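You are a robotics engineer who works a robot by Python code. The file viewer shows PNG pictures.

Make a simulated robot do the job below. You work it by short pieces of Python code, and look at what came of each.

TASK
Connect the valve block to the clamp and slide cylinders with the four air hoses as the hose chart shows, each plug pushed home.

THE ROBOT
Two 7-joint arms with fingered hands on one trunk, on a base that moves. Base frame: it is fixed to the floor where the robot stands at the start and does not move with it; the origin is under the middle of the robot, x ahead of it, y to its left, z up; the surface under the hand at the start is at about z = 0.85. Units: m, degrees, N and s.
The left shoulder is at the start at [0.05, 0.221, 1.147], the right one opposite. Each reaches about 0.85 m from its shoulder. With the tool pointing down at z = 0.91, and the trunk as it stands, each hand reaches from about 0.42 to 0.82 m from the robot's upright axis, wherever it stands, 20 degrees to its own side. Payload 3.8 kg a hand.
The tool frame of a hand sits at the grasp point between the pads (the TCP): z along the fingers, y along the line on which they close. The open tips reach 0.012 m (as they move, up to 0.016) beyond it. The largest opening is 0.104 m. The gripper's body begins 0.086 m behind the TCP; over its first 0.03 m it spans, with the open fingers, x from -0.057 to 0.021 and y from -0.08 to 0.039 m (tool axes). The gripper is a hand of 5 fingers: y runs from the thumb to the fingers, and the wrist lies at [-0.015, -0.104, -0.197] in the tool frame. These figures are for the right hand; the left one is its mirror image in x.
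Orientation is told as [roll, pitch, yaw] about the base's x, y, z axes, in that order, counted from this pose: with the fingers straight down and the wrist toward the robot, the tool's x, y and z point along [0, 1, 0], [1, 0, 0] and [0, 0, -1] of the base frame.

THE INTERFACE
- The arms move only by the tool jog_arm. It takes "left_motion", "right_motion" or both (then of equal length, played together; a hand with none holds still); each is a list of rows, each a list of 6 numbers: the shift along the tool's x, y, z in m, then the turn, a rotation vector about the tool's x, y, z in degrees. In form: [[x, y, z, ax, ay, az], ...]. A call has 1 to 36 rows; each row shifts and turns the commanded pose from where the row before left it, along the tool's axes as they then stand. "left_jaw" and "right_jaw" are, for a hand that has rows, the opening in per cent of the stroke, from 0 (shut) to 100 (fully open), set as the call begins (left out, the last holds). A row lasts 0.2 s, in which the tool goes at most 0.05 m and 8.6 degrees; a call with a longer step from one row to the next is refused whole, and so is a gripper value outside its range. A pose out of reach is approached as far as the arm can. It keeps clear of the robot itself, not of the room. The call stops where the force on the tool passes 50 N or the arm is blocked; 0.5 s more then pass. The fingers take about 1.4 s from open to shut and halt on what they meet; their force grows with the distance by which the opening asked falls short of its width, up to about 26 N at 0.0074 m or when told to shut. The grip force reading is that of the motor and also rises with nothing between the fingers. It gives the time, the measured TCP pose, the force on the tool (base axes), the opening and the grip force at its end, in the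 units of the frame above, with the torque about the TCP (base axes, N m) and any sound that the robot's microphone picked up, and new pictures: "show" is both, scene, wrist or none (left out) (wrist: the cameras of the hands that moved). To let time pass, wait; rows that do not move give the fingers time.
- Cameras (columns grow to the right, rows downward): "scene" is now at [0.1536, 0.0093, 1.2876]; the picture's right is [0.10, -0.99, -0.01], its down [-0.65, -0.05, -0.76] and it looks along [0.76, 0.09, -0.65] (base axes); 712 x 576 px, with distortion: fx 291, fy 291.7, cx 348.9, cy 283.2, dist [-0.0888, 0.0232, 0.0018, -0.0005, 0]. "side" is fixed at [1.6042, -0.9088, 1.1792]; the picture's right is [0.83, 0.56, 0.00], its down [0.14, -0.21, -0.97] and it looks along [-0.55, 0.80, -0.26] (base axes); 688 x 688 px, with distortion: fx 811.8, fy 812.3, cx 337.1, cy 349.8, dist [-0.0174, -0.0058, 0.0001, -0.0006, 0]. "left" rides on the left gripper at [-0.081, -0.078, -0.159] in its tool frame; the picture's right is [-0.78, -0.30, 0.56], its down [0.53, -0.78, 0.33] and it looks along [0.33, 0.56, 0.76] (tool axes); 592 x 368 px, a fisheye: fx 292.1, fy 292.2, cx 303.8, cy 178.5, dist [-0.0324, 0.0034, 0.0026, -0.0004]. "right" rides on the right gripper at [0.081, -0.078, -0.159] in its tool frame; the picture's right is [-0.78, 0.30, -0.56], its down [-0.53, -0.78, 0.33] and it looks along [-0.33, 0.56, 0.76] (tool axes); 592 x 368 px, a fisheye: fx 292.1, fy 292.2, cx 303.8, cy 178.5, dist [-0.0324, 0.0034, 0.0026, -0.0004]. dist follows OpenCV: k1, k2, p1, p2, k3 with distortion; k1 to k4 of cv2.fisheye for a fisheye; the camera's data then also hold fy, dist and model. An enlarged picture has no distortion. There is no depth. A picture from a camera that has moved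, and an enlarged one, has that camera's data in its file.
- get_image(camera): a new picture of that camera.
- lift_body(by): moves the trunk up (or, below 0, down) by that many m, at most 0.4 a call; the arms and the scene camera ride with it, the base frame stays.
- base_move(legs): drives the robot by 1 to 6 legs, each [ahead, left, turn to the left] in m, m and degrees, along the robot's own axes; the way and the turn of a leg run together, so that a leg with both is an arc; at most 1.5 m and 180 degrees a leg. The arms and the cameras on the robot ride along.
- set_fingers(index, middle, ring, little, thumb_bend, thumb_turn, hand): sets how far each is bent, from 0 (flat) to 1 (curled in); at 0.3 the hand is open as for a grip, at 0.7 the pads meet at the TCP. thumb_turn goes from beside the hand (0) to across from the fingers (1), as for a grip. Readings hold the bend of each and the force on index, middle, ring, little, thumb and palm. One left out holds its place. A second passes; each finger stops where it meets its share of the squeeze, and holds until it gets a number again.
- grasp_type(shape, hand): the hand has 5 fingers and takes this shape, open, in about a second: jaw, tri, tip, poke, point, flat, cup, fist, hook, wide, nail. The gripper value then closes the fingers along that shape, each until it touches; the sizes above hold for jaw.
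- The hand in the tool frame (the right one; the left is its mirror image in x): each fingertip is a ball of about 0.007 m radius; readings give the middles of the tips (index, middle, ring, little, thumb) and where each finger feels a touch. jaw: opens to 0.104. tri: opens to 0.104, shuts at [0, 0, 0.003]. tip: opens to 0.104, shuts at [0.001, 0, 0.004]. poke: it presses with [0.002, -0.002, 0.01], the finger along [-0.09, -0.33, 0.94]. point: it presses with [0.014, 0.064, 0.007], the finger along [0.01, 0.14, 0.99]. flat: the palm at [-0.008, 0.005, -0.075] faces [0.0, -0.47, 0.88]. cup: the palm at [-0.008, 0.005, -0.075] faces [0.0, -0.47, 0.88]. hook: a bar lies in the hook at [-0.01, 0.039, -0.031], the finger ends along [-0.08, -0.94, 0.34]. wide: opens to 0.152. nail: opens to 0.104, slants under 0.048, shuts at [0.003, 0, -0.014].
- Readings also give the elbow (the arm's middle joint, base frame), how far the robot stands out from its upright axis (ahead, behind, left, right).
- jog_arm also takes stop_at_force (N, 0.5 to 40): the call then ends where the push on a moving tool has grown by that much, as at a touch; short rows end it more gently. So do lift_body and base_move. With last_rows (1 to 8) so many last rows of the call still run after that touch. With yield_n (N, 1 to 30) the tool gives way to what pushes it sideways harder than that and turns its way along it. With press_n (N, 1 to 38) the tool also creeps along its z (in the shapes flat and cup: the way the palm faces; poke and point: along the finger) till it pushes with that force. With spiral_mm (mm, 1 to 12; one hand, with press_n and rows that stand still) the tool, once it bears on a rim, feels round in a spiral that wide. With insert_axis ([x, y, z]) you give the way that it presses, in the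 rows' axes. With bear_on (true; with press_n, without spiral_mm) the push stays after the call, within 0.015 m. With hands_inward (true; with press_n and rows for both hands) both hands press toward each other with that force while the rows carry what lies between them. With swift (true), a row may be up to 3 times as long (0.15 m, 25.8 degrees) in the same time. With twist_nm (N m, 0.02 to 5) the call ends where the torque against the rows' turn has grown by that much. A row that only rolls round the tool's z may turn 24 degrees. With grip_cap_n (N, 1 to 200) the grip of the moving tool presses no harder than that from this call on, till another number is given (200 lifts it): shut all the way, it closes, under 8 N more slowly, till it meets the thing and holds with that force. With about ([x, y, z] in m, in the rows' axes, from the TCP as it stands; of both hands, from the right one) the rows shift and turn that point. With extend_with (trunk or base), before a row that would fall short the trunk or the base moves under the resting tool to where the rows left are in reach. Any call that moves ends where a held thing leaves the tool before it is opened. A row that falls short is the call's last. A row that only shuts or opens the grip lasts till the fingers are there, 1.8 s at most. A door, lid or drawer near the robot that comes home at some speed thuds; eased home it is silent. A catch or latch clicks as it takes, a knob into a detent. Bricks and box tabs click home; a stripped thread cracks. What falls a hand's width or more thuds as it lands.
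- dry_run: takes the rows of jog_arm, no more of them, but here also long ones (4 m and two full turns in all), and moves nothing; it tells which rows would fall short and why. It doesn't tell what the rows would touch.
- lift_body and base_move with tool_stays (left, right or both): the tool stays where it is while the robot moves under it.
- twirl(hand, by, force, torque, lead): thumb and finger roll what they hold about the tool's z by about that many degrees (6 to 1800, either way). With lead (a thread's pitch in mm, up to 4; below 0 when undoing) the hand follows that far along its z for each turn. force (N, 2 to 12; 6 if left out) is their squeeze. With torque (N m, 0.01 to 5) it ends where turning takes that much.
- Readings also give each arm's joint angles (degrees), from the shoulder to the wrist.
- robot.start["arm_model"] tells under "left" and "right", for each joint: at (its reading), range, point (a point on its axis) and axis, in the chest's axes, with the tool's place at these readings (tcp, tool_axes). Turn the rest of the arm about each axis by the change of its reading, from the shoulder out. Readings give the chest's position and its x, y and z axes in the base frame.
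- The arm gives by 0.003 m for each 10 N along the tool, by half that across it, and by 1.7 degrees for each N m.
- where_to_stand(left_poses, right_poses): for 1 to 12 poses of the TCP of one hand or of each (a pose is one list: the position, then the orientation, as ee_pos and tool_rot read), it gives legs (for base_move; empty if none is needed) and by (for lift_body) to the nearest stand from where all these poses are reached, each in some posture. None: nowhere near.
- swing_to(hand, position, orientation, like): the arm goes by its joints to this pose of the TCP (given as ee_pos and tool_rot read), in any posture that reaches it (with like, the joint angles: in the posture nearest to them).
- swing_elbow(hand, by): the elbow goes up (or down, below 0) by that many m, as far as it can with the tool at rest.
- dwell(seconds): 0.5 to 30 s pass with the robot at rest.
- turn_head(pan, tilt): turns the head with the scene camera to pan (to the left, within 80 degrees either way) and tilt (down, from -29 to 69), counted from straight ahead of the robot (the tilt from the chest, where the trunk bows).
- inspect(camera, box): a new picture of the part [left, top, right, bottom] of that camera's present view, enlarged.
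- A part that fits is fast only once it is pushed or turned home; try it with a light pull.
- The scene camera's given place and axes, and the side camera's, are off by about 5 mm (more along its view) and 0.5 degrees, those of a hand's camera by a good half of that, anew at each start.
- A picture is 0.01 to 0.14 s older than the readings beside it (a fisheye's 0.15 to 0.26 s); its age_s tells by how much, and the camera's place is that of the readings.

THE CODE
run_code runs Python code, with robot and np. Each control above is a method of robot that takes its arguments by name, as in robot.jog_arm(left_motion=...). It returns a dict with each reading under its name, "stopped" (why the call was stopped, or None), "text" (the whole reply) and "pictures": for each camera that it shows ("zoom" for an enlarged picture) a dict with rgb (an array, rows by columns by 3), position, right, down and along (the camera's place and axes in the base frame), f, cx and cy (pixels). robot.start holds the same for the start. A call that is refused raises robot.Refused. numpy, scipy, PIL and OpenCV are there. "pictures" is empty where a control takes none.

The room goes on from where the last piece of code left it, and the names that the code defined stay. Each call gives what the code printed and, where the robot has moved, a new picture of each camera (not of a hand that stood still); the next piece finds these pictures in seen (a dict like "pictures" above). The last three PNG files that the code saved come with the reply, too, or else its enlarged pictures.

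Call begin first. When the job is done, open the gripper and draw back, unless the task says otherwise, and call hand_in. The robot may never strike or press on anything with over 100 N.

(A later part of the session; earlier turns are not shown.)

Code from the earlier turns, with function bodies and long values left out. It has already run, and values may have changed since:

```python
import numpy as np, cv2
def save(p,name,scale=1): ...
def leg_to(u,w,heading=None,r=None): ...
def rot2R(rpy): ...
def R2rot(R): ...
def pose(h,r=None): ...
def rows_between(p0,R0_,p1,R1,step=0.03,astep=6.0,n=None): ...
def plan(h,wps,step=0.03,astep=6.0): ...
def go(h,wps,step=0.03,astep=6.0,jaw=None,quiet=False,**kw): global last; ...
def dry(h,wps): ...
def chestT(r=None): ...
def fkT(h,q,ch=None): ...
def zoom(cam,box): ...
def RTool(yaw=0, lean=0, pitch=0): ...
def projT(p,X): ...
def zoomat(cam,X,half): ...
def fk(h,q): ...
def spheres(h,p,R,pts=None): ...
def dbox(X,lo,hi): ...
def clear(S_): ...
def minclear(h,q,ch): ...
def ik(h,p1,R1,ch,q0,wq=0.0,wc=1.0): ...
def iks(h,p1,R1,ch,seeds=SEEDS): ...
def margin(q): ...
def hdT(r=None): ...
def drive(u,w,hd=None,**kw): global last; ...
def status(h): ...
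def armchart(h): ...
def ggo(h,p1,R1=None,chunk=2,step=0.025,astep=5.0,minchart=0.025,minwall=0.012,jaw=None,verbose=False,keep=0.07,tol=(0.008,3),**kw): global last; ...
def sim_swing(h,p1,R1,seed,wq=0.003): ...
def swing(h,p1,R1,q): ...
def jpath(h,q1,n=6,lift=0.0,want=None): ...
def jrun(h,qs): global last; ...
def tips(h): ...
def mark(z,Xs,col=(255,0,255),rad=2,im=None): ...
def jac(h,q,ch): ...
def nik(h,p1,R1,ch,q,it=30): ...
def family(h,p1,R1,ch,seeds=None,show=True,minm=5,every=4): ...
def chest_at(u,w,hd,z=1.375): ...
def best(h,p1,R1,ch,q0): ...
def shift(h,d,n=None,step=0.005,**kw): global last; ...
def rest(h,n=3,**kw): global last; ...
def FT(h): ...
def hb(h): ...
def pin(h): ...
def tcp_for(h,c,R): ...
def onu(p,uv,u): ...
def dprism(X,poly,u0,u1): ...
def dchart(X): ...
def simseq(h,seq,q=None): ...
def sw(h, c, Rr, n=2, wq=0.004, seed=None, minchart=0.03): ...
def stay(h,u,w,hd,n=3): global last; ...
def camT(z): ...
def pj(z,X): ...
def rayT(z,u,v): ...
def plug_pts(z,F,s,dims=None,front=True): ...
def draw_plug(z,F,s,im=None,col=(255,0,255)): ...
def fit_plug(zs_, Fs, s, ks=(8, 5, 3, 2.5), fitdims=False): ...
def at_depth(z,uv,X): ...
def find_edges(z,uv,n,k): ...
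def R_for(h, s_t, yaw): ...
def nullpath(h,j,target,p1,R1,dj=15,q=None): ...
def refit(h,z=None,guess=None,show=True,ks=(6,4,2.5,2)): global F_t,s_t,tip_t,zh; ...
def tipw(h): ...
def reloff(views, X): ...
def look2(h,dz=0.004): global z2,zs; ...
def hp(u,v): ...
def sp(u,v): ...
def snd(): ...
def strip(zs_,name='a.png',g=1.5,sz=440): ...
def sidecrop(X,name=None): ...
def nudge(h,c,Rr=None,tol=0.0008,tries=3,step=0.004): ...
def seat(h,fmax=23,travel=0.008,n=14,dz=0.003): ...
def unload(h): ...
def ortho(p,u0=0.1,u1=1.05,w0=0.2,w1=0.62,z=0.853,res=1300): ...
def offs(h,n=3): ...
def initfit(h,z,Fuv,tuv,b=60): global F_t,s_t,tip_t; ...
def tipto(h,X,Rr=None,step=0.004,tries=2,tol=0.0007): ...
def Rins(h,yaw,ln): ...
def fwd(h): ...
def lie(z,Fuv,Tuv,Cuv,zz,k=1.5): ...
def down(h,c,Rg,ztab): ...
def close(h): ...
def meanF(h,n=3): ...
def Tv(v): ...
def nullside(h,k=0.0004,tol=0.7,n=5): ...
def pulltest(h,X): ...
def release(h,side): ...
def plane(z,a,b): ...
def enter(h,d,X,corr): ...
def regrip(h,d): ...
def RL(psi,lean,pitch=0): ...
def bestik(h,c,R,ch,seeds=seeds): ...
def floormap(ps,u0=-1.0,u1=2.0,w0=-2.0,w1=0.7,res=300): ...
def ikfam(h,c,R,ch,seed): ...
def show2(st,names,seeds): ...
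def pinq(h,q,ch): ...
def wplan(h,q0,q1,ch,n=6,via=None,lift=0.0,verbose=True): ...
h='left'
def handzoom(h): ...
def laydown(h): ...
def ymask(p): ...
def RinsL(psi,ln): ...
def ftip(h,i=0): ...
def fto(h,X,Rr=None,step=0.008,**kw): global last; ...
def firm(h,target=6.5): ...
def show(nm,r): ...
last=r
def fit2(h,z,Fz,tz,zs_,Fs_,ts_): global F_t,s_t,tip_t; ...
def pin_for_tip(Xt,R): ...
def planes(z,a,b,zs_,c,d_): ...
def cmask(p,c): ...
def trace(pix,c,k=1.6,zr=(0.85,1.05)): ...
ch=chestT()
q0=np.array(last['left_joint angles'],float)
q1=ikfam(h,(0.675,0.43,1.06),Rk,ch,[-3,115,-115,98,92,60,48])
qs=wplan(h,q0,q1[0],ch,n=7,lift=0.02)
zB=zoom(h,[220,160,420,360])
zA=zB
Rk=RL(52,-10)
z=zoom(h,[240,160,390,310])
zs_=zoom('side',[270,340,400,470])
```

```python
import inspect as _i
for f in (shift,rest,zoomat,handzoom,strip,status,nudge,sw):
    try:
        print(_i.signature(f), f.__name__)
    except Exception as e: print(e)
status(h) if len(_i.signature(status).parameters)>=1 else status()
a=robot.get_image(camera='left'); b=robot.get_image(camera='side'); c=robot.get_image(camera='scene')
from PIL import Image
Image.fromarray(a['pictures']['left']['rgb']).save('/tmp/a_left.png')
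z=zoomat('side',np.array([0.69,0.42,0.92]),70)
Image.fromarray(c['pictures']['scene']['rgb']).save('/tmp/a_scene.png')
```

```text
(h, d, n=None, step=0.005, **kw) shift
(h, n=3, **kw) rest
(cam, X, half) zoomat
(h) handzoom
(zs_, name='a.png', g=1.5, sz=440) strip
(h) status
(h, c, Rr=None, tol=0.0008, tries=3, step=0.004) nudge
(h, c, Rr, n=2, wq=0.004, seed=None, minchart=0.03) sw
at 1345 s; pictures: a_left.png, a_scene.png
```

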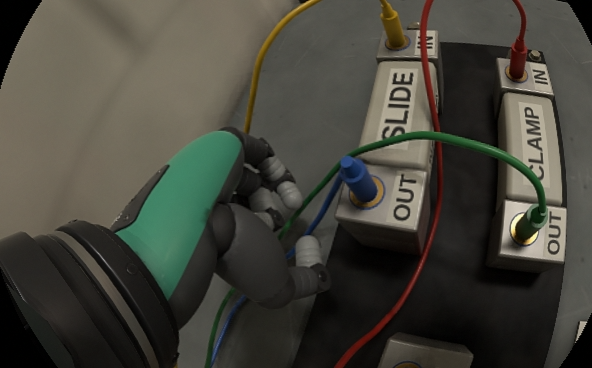

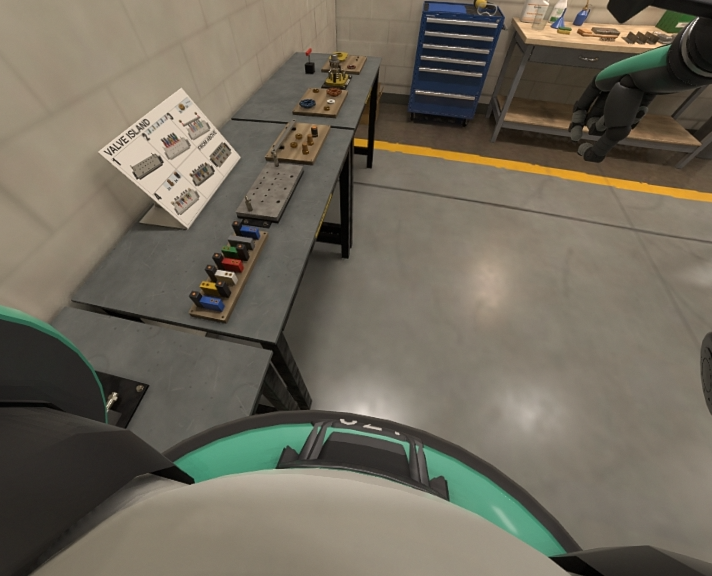

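```python
print(status(h))
z1=zoom('left',[220,110,400,330])
z2=zoomat('side',np.array([0.69,0.42,0.92]),70)
strip([z1,z2],sz=700)
print(pin(h) if callable(pin) else pin)
print(last.keys())
```

```text
{'chart': 0.138, 'wall': 0.097, 'table': 0.069, 'valve': 0.055, 'slide': 0.024, 'clamp': 0.105, 'card': 0.428}
[0.6824 0.4371 0.911 ]
dict_keys(['stopped', 'text', 'time', 'left_ee_pos', 'left_tool_rot', 'left_ft_force', 'left_moment', 'left_opening', 'left_grasp_force', 'left_shape', 'left_bend', 'left_finger forces', 'left_fingertips', 'left_joint angles', 'left_elbow', 'right_ee_pos', 'right_tool_rot', 'right_ft_force', 'right_moment', 'right_opening', 'right_grasp_force', 'right_shape', 'right_bend', 'right_finger forces', 'right_fingertips', 'right_joint angles', 'right_elbow', "left joints allow a turn about the tool's z of", 'trunk travel left (down, up)', 'robot x, y, heading', 'stands out', 'chest position', 'chest axes', 'head pan, tilt', 'stops so far', 'pictures'])
at 1345 s; pictures: a.png
```

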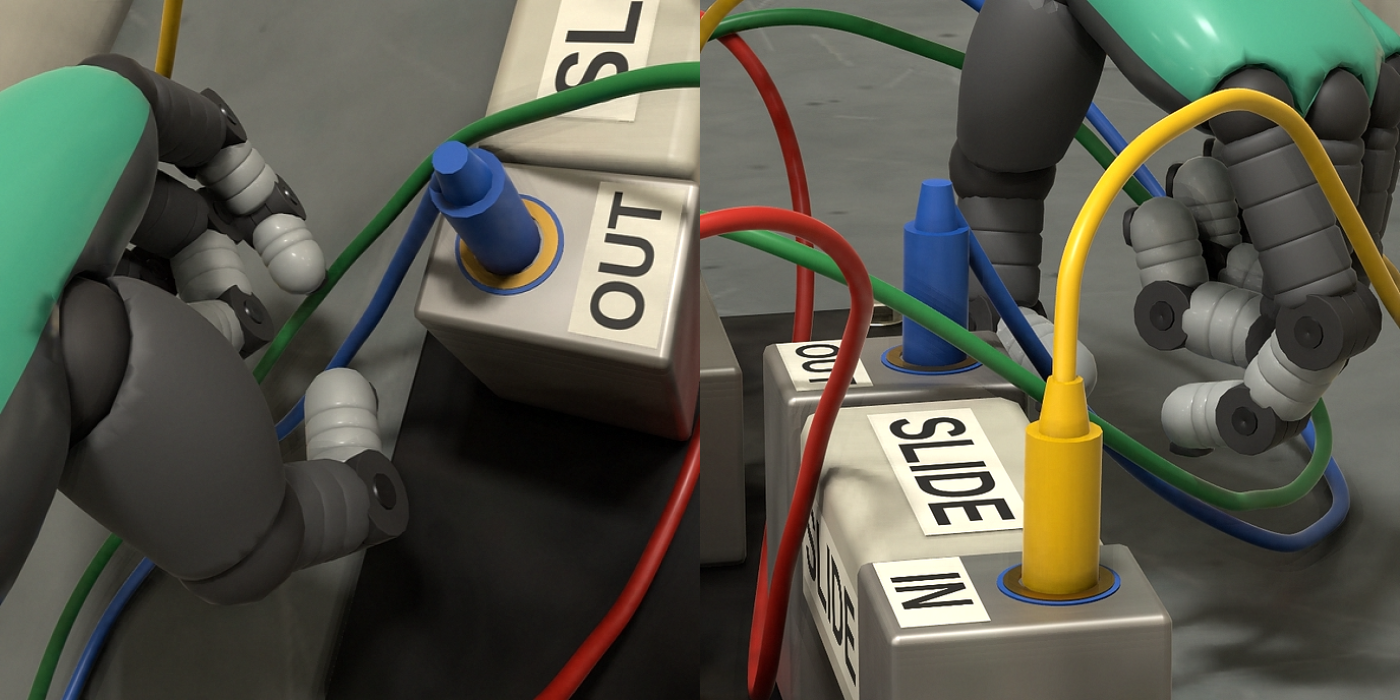

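```python
r=shift(h,np.array([0,0,-0.016]),stop_at_force=3)
print(last['stopped'],pin(h),FT(h) if callable(FT) else None,status(h), last['left_finger forces'])
z1=zoom('left',[220,130,400,350])
z2=zoomat('side',np.array([0.69,0.43,0.90]),55)
strip([z1,z2],sz=700)
```

```text
None [0.6842 0.4383 0.895 ] [-0.0118 -0.4241  0.2   ] {'chart': 0.128, 'wall': 0.096, 'table': 0.053, 'valve': 0.052, 'slide': 0.022, 'clamp': 0.102, 'card': 0.424} [0.0, 0.1, 0.0, 0.1, 0.1, 0.0]
at 1346 s; pictures: scene, left, side, a.png
```

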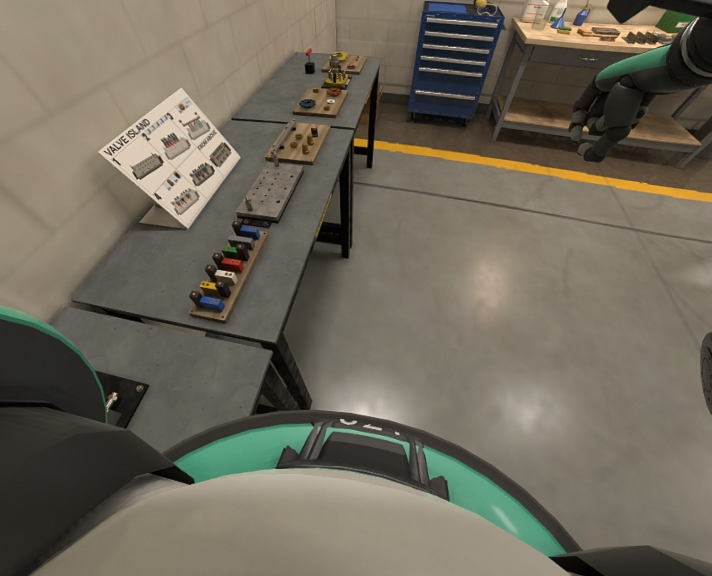

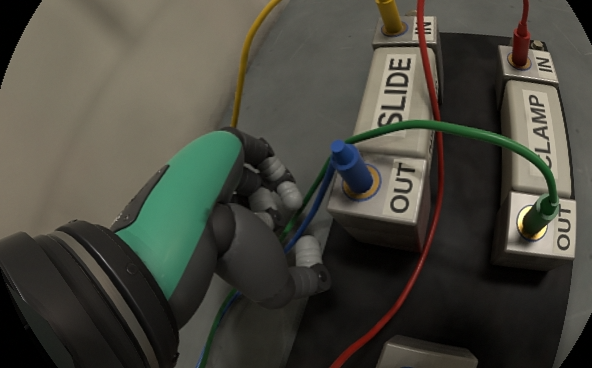

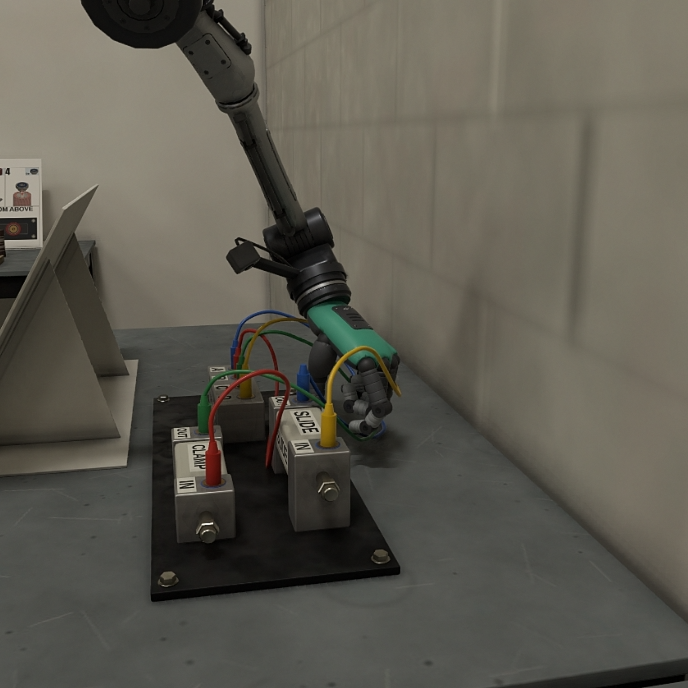

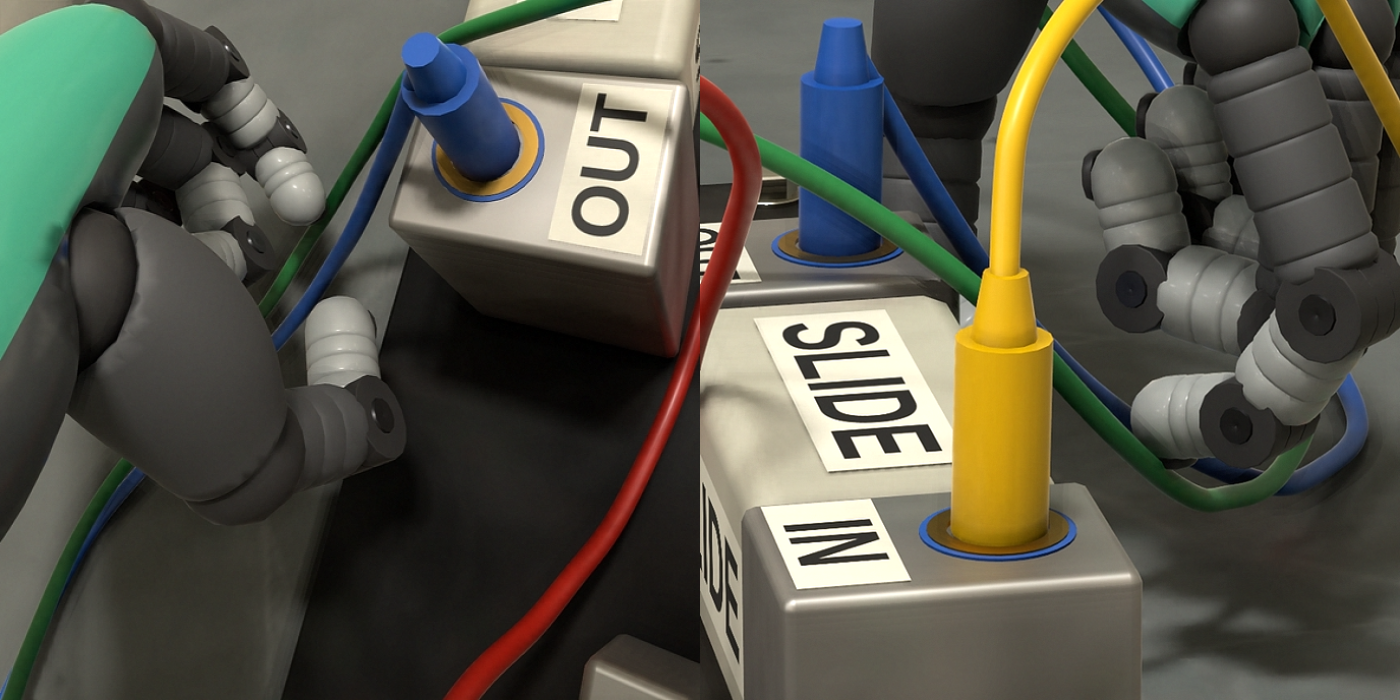

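```python
r=shift(h,np.array([-0.001,0,-0.014]),stop_at_force=2.5)
rest(h,2)
print(last['stopped'],pin(h),FT(h),status(h), last['left_finger forces'])
z1=zoom('left',[220,110,400,330])
z2=zoomat('side',np.array([0.69,0.43,0.90]),55)
strip([z1,z2],sz=700)
```

```text
None [0.6824 0.4352 0.8806] [ 0.0079  0.2827 -0.4   ] {'chart': 0.118, 'wall': 0.099, 'table': 0.038, 'valve': 0.047, 'slide': 0.018, 'clamp': 0.098, 'card': 0.422} [0.1, 0.1, 0.0, 0.0, 0.0, 0.0]
at 1348 s; pictures: scene, left, side, a.png
```

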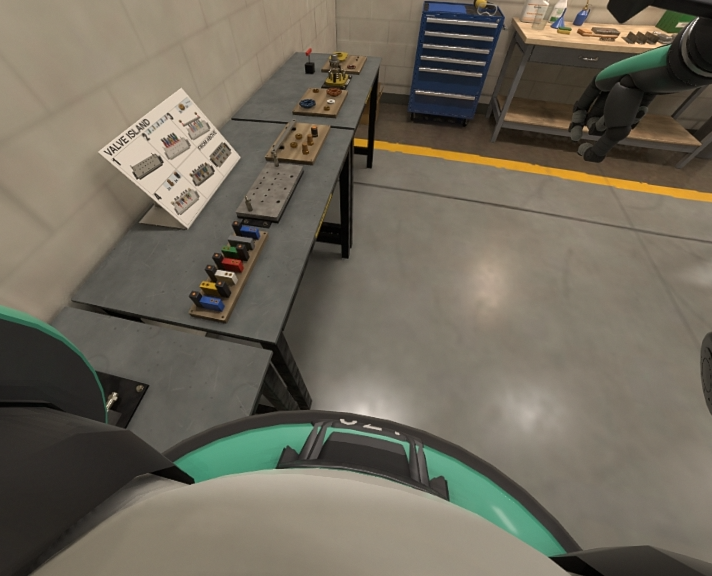

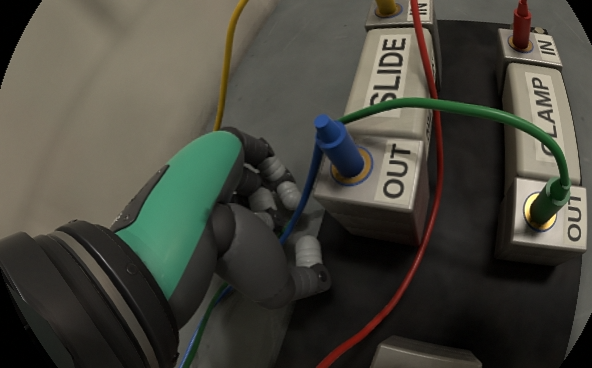

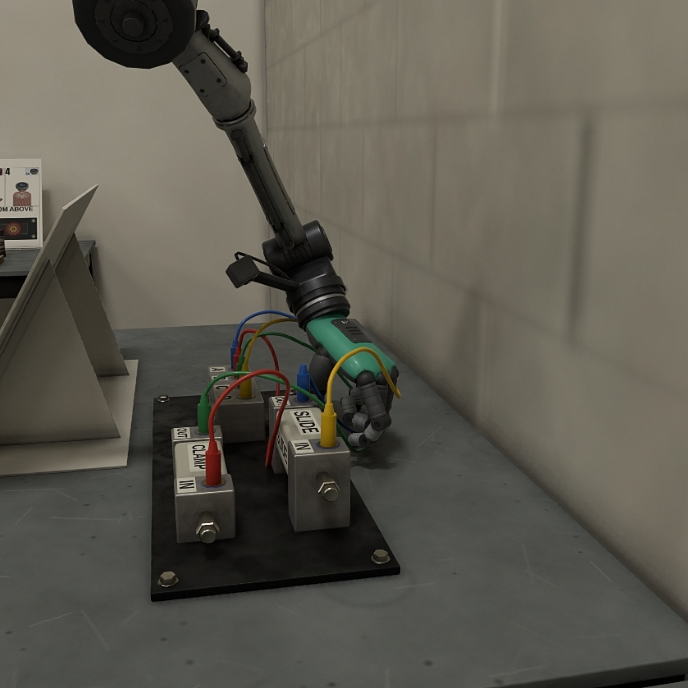

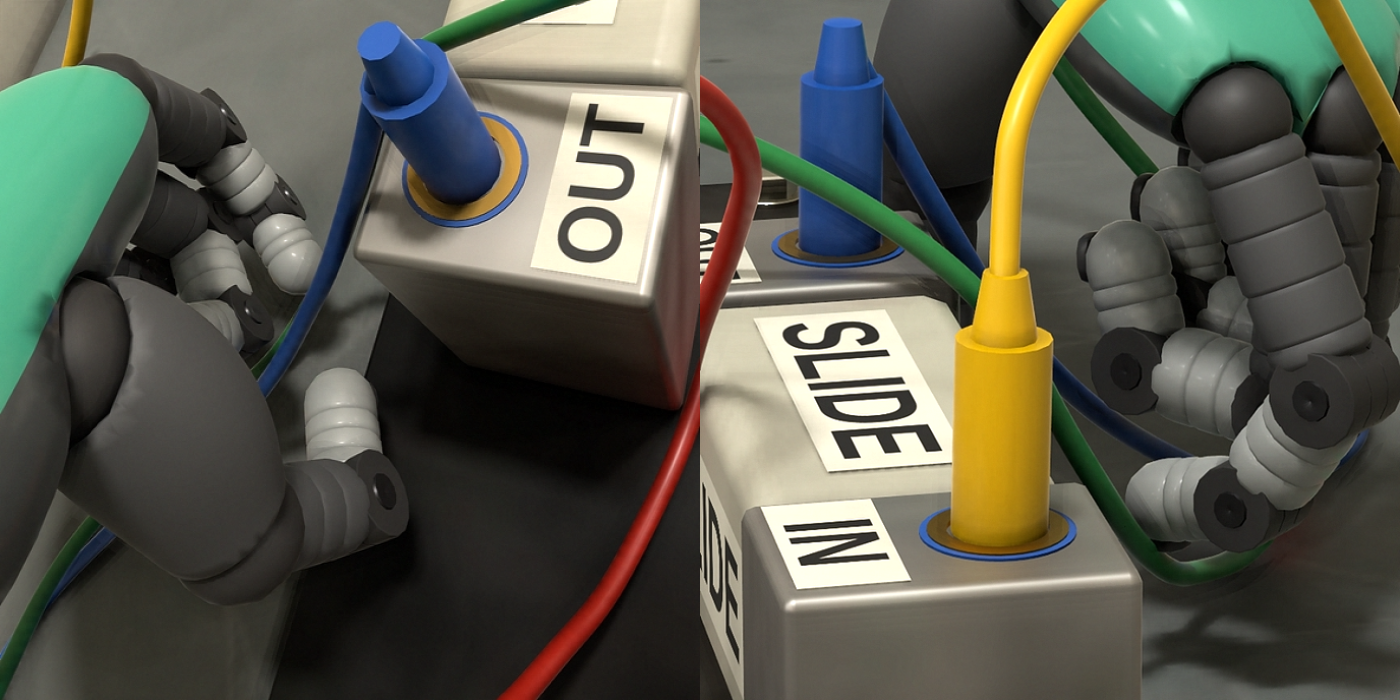

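```python
r=shift(h,np.array([0.0,0.001,-0.003]),stop_at_force=2.5)
rest(h,6,left_jaw=2,grip_cap_n=5)
rest(h,3)
print(last['stopped'],pin(h),FT(h),status(h), last['left_finger forces'], last['left_opening'])
z1=zoom('left',[220,110,400,330])
z2=zoomat('side',np.array([0.69,0.43,0.90]),55)
strip([z1,z2],sz=700)
```

```text
None [0.6831 0.4373 0.8771] [-0.7676  0.3751  0.3   ] {'chart': 0.116, 'wall': 0.097, 'table': 0.035, 'valve': 0.049, 'slide': 0.017, 'clamp': 0.098, 'card': 0.422} [0.0, 0.1, 0.0, 0.0, 0.0, 0.0] 0.0018
at 1351 s; pictures: scene, left, side, a.png
```

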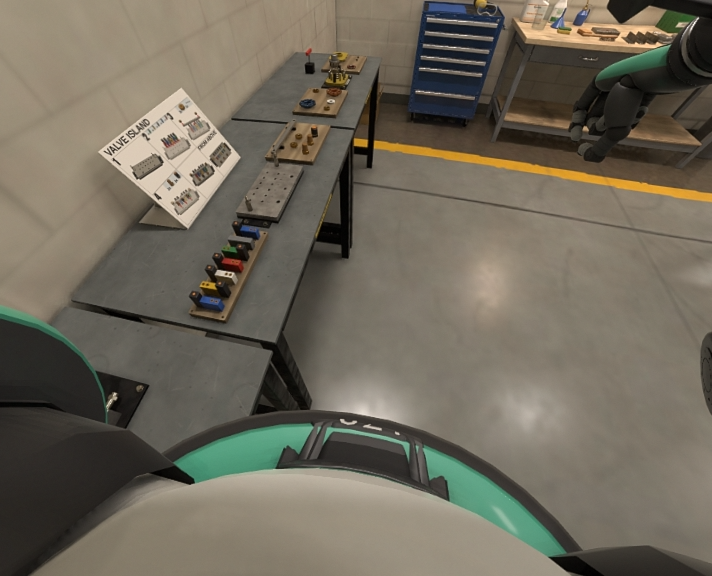

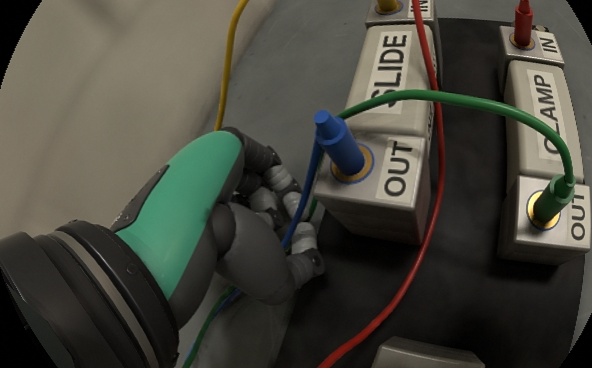

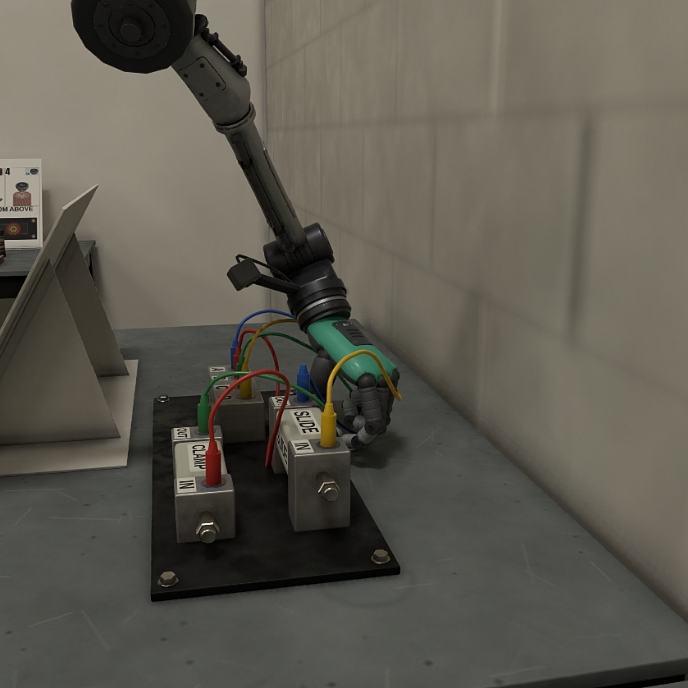

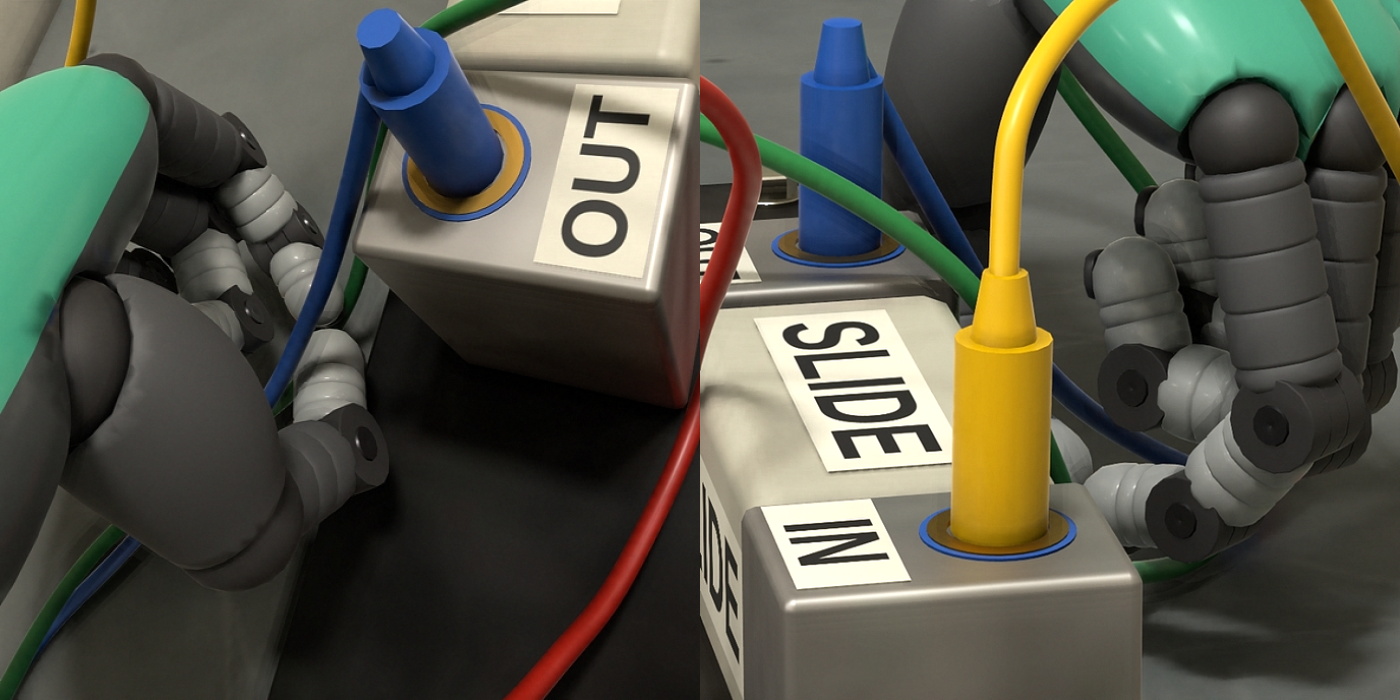

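```python
r=shift(h,np.array([0.0,0.0,0.045]),stop_at_force=2.0)
rest(h,2)
print(r['stopped'] if isinstance(r,dict) else r,pin(h),FT(h),status(h), last['left_finger forces'], last['left_opening'])
z1=zoom('left',[220,110,400,330])
z2=zoomat('side',np.array([0.69,0.43,0.93]),60)
strip([z1,z2],sz=700)
```

```text
None [0.6835 0.4369 0.9205] [-0.1414  0.0039  0.2   ] {'chart': 0.136, 'wall': 0.098, 'table': 0.078, 'valve': 0.06, 'slide': 0.026, 'clamp': 0.107, 'card': 0.432} [0.0, 0.1, 0.0, 0.0, 0.0, 0.0] 0.0018
at 1354 s; pictures: scene, left, side, a.png
```

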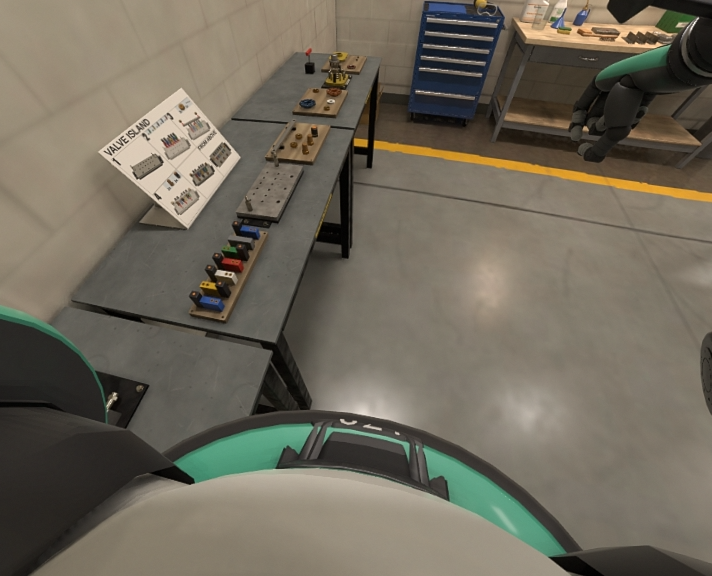

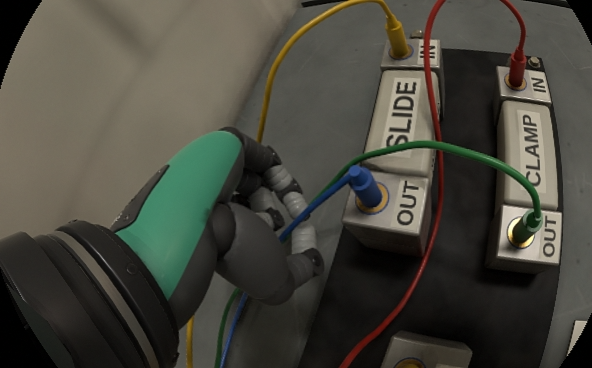

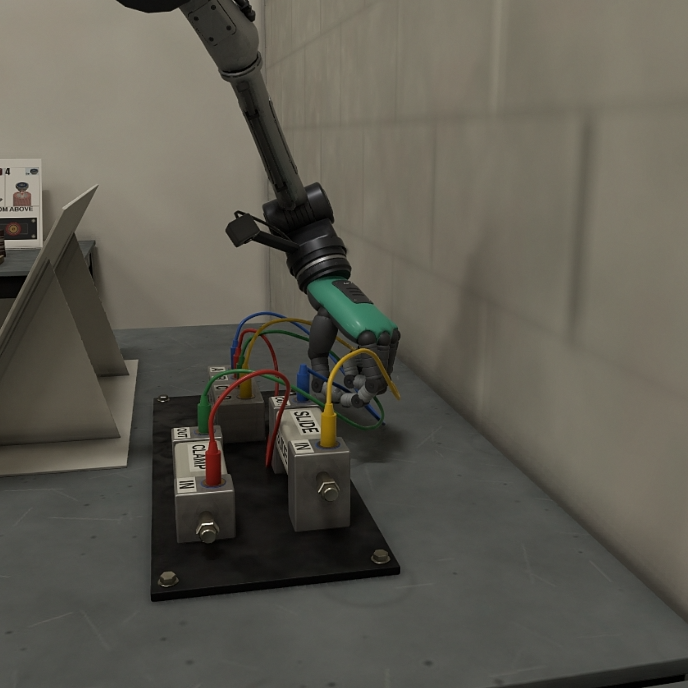

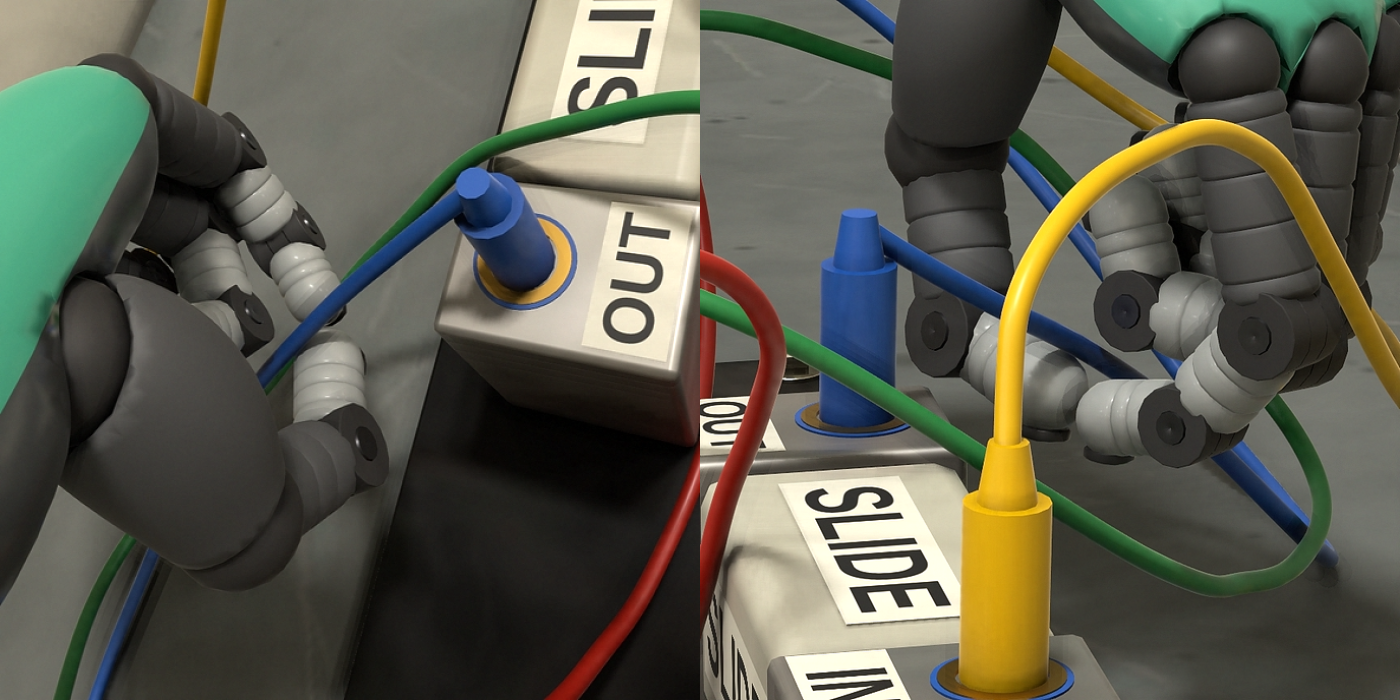

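```python
r=shift(h,np.array([0.0,0.0,0.045]),stop_at_force=2.0)
rest(h,2)
print(r['stopped'] if isinstance(r,dict) else r,pin(h),FT(h),status(h), last['left_finger forces'], last['left_opening'])
z1=zoom('left',[220,130,420,360])
z2=zoomat('side',np.array([0.69,0.43,0.95]),70)
strip([z1,z2],sz=700)
```

```text
None [0.6819 0.4366 0.967 ] [ 0.4083 -0.5773  0.    ] {'chart': 0.135, 'wall': 0.098, 'table': 0.125, 'valve': 0.092, 'slide': 0.06, 'clamp': 0.131, 'card': 0.447} [0.0, 0.0, 0.0, 0.0, 0.0, 0.1] 0.0019
at 1356 s; pictures: scene, left, side, a.png
```

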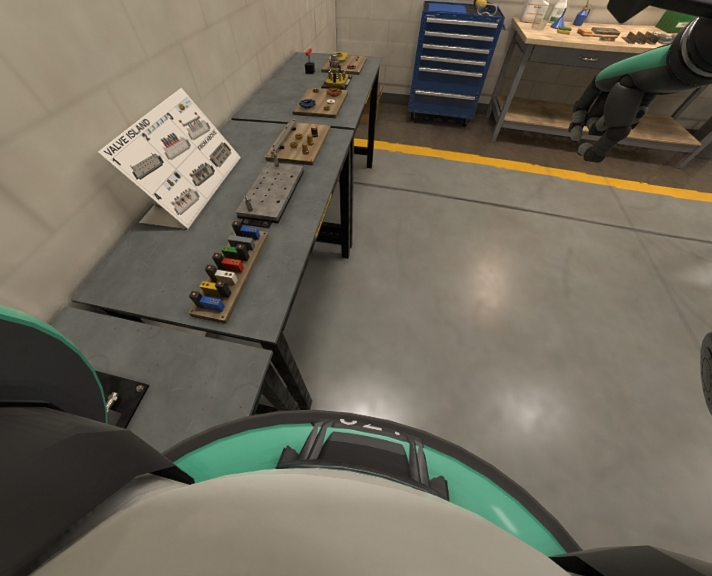

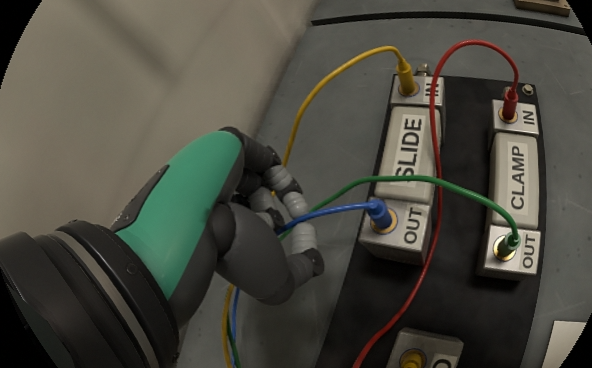

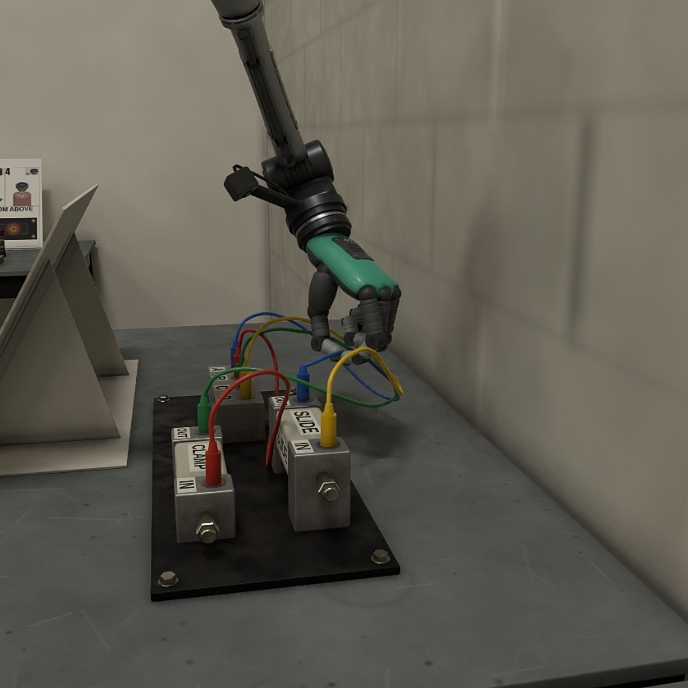

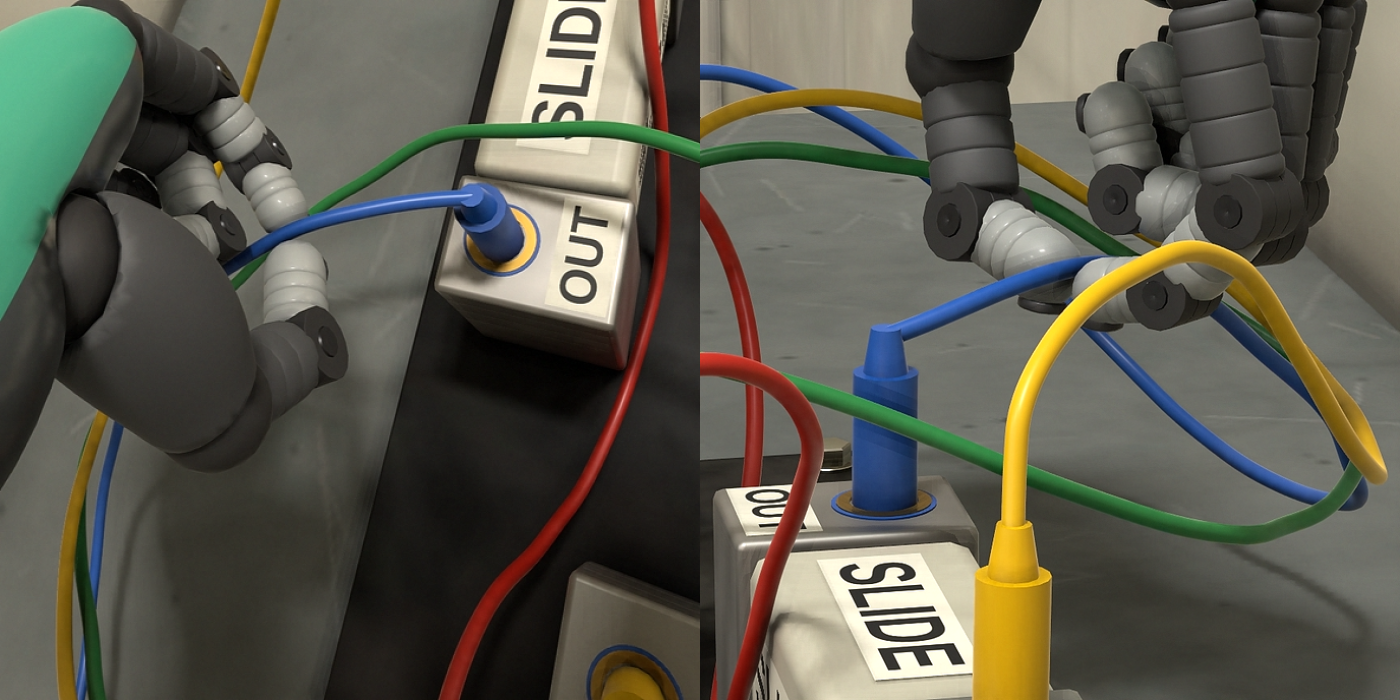

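```python
r=shift(h,np.array([0.008,-0.018,0.035]),stop_at_force=2.0)
rest(h,2)
print(r['stopped'] if isinstance(r,dict) else r,pin(h),FT(h),status(h), last['left_finger forces'], last['left_opening'])
z1=zoom('left',[220,130,420,360])
z2=zoomat('side',np.array([0.69,0.43,0.96]),75)
strip([z1,z2],sz=700)
```

```text
None [0.6907 0.4196 1.0007] [-0.5165 -0.7637 -1.3   ] {'chart': 0.126, 'wall': 0.115, 'table': 0.158, 'valve': 0.117, 'slide': 0.088, 'clamp': 0.142, 'card': 0.465} [0.1, 0.0, 0.0, 0.0, 0.0, 0.1] 0.0033
at 1359 s; pictures: scene, left, side, a.png
```

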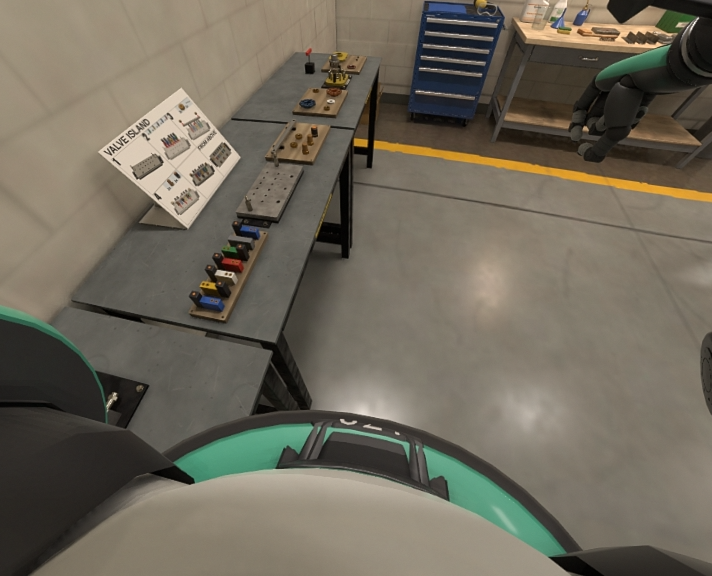

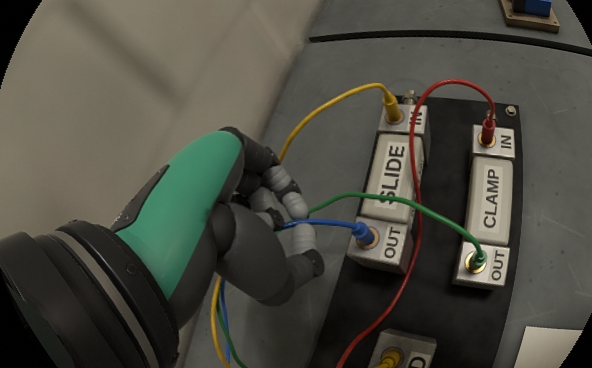

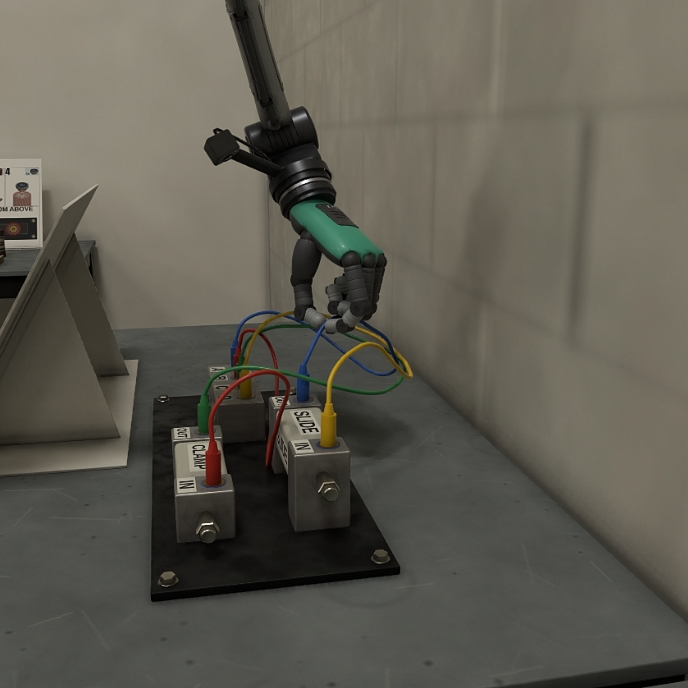

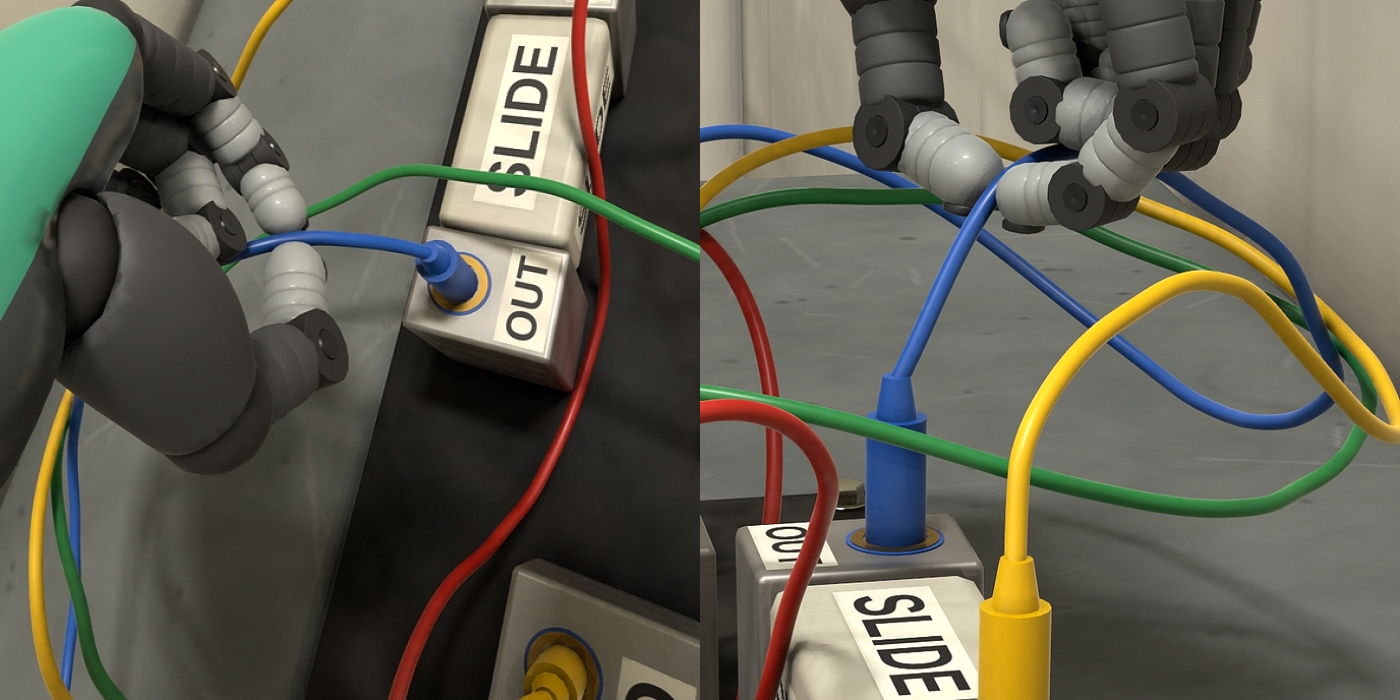

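```python
r=shift(h,np.array([0.004,-0.012,-0.004]),stop_at_force=1.5)
print(r['stopped'] if isinstance(r,dict) else r,pin(h),FT(h))
r=shift(h,np.array([0.0,0.0,-0.012]),stop_at_force=3)
rest(h,3)
print(r['stopped'] if isinstance(r,dict) else r,pin(h),FT(h),status(h), last['left_finger forces'], last['left_opening'])
z1=zoom('left',[220,130,420,360])
z2=zoomat('side',np.array([0.69,0.43,0.96]),75)
strip([z1,z2],sz=700)
```

```text
None [0.696  0.4074 0.9976] [-1.0504  0.383   0.6   ]
None [0.6951 0.4071 0.9865] [0.0118 0.4241 0.3   ] {'chart': 0.111, 'wall': 0.127, 'table': 0.144, 'valve': 0.102, 'slide': 0.073, 'clamp': 0.123, 'card': 0.466} [0.0, 0.0, 0.1, 0.0, 0.0, 0.1] 0.003
at 1362 s; pictures: scene, left, side, a.png
```

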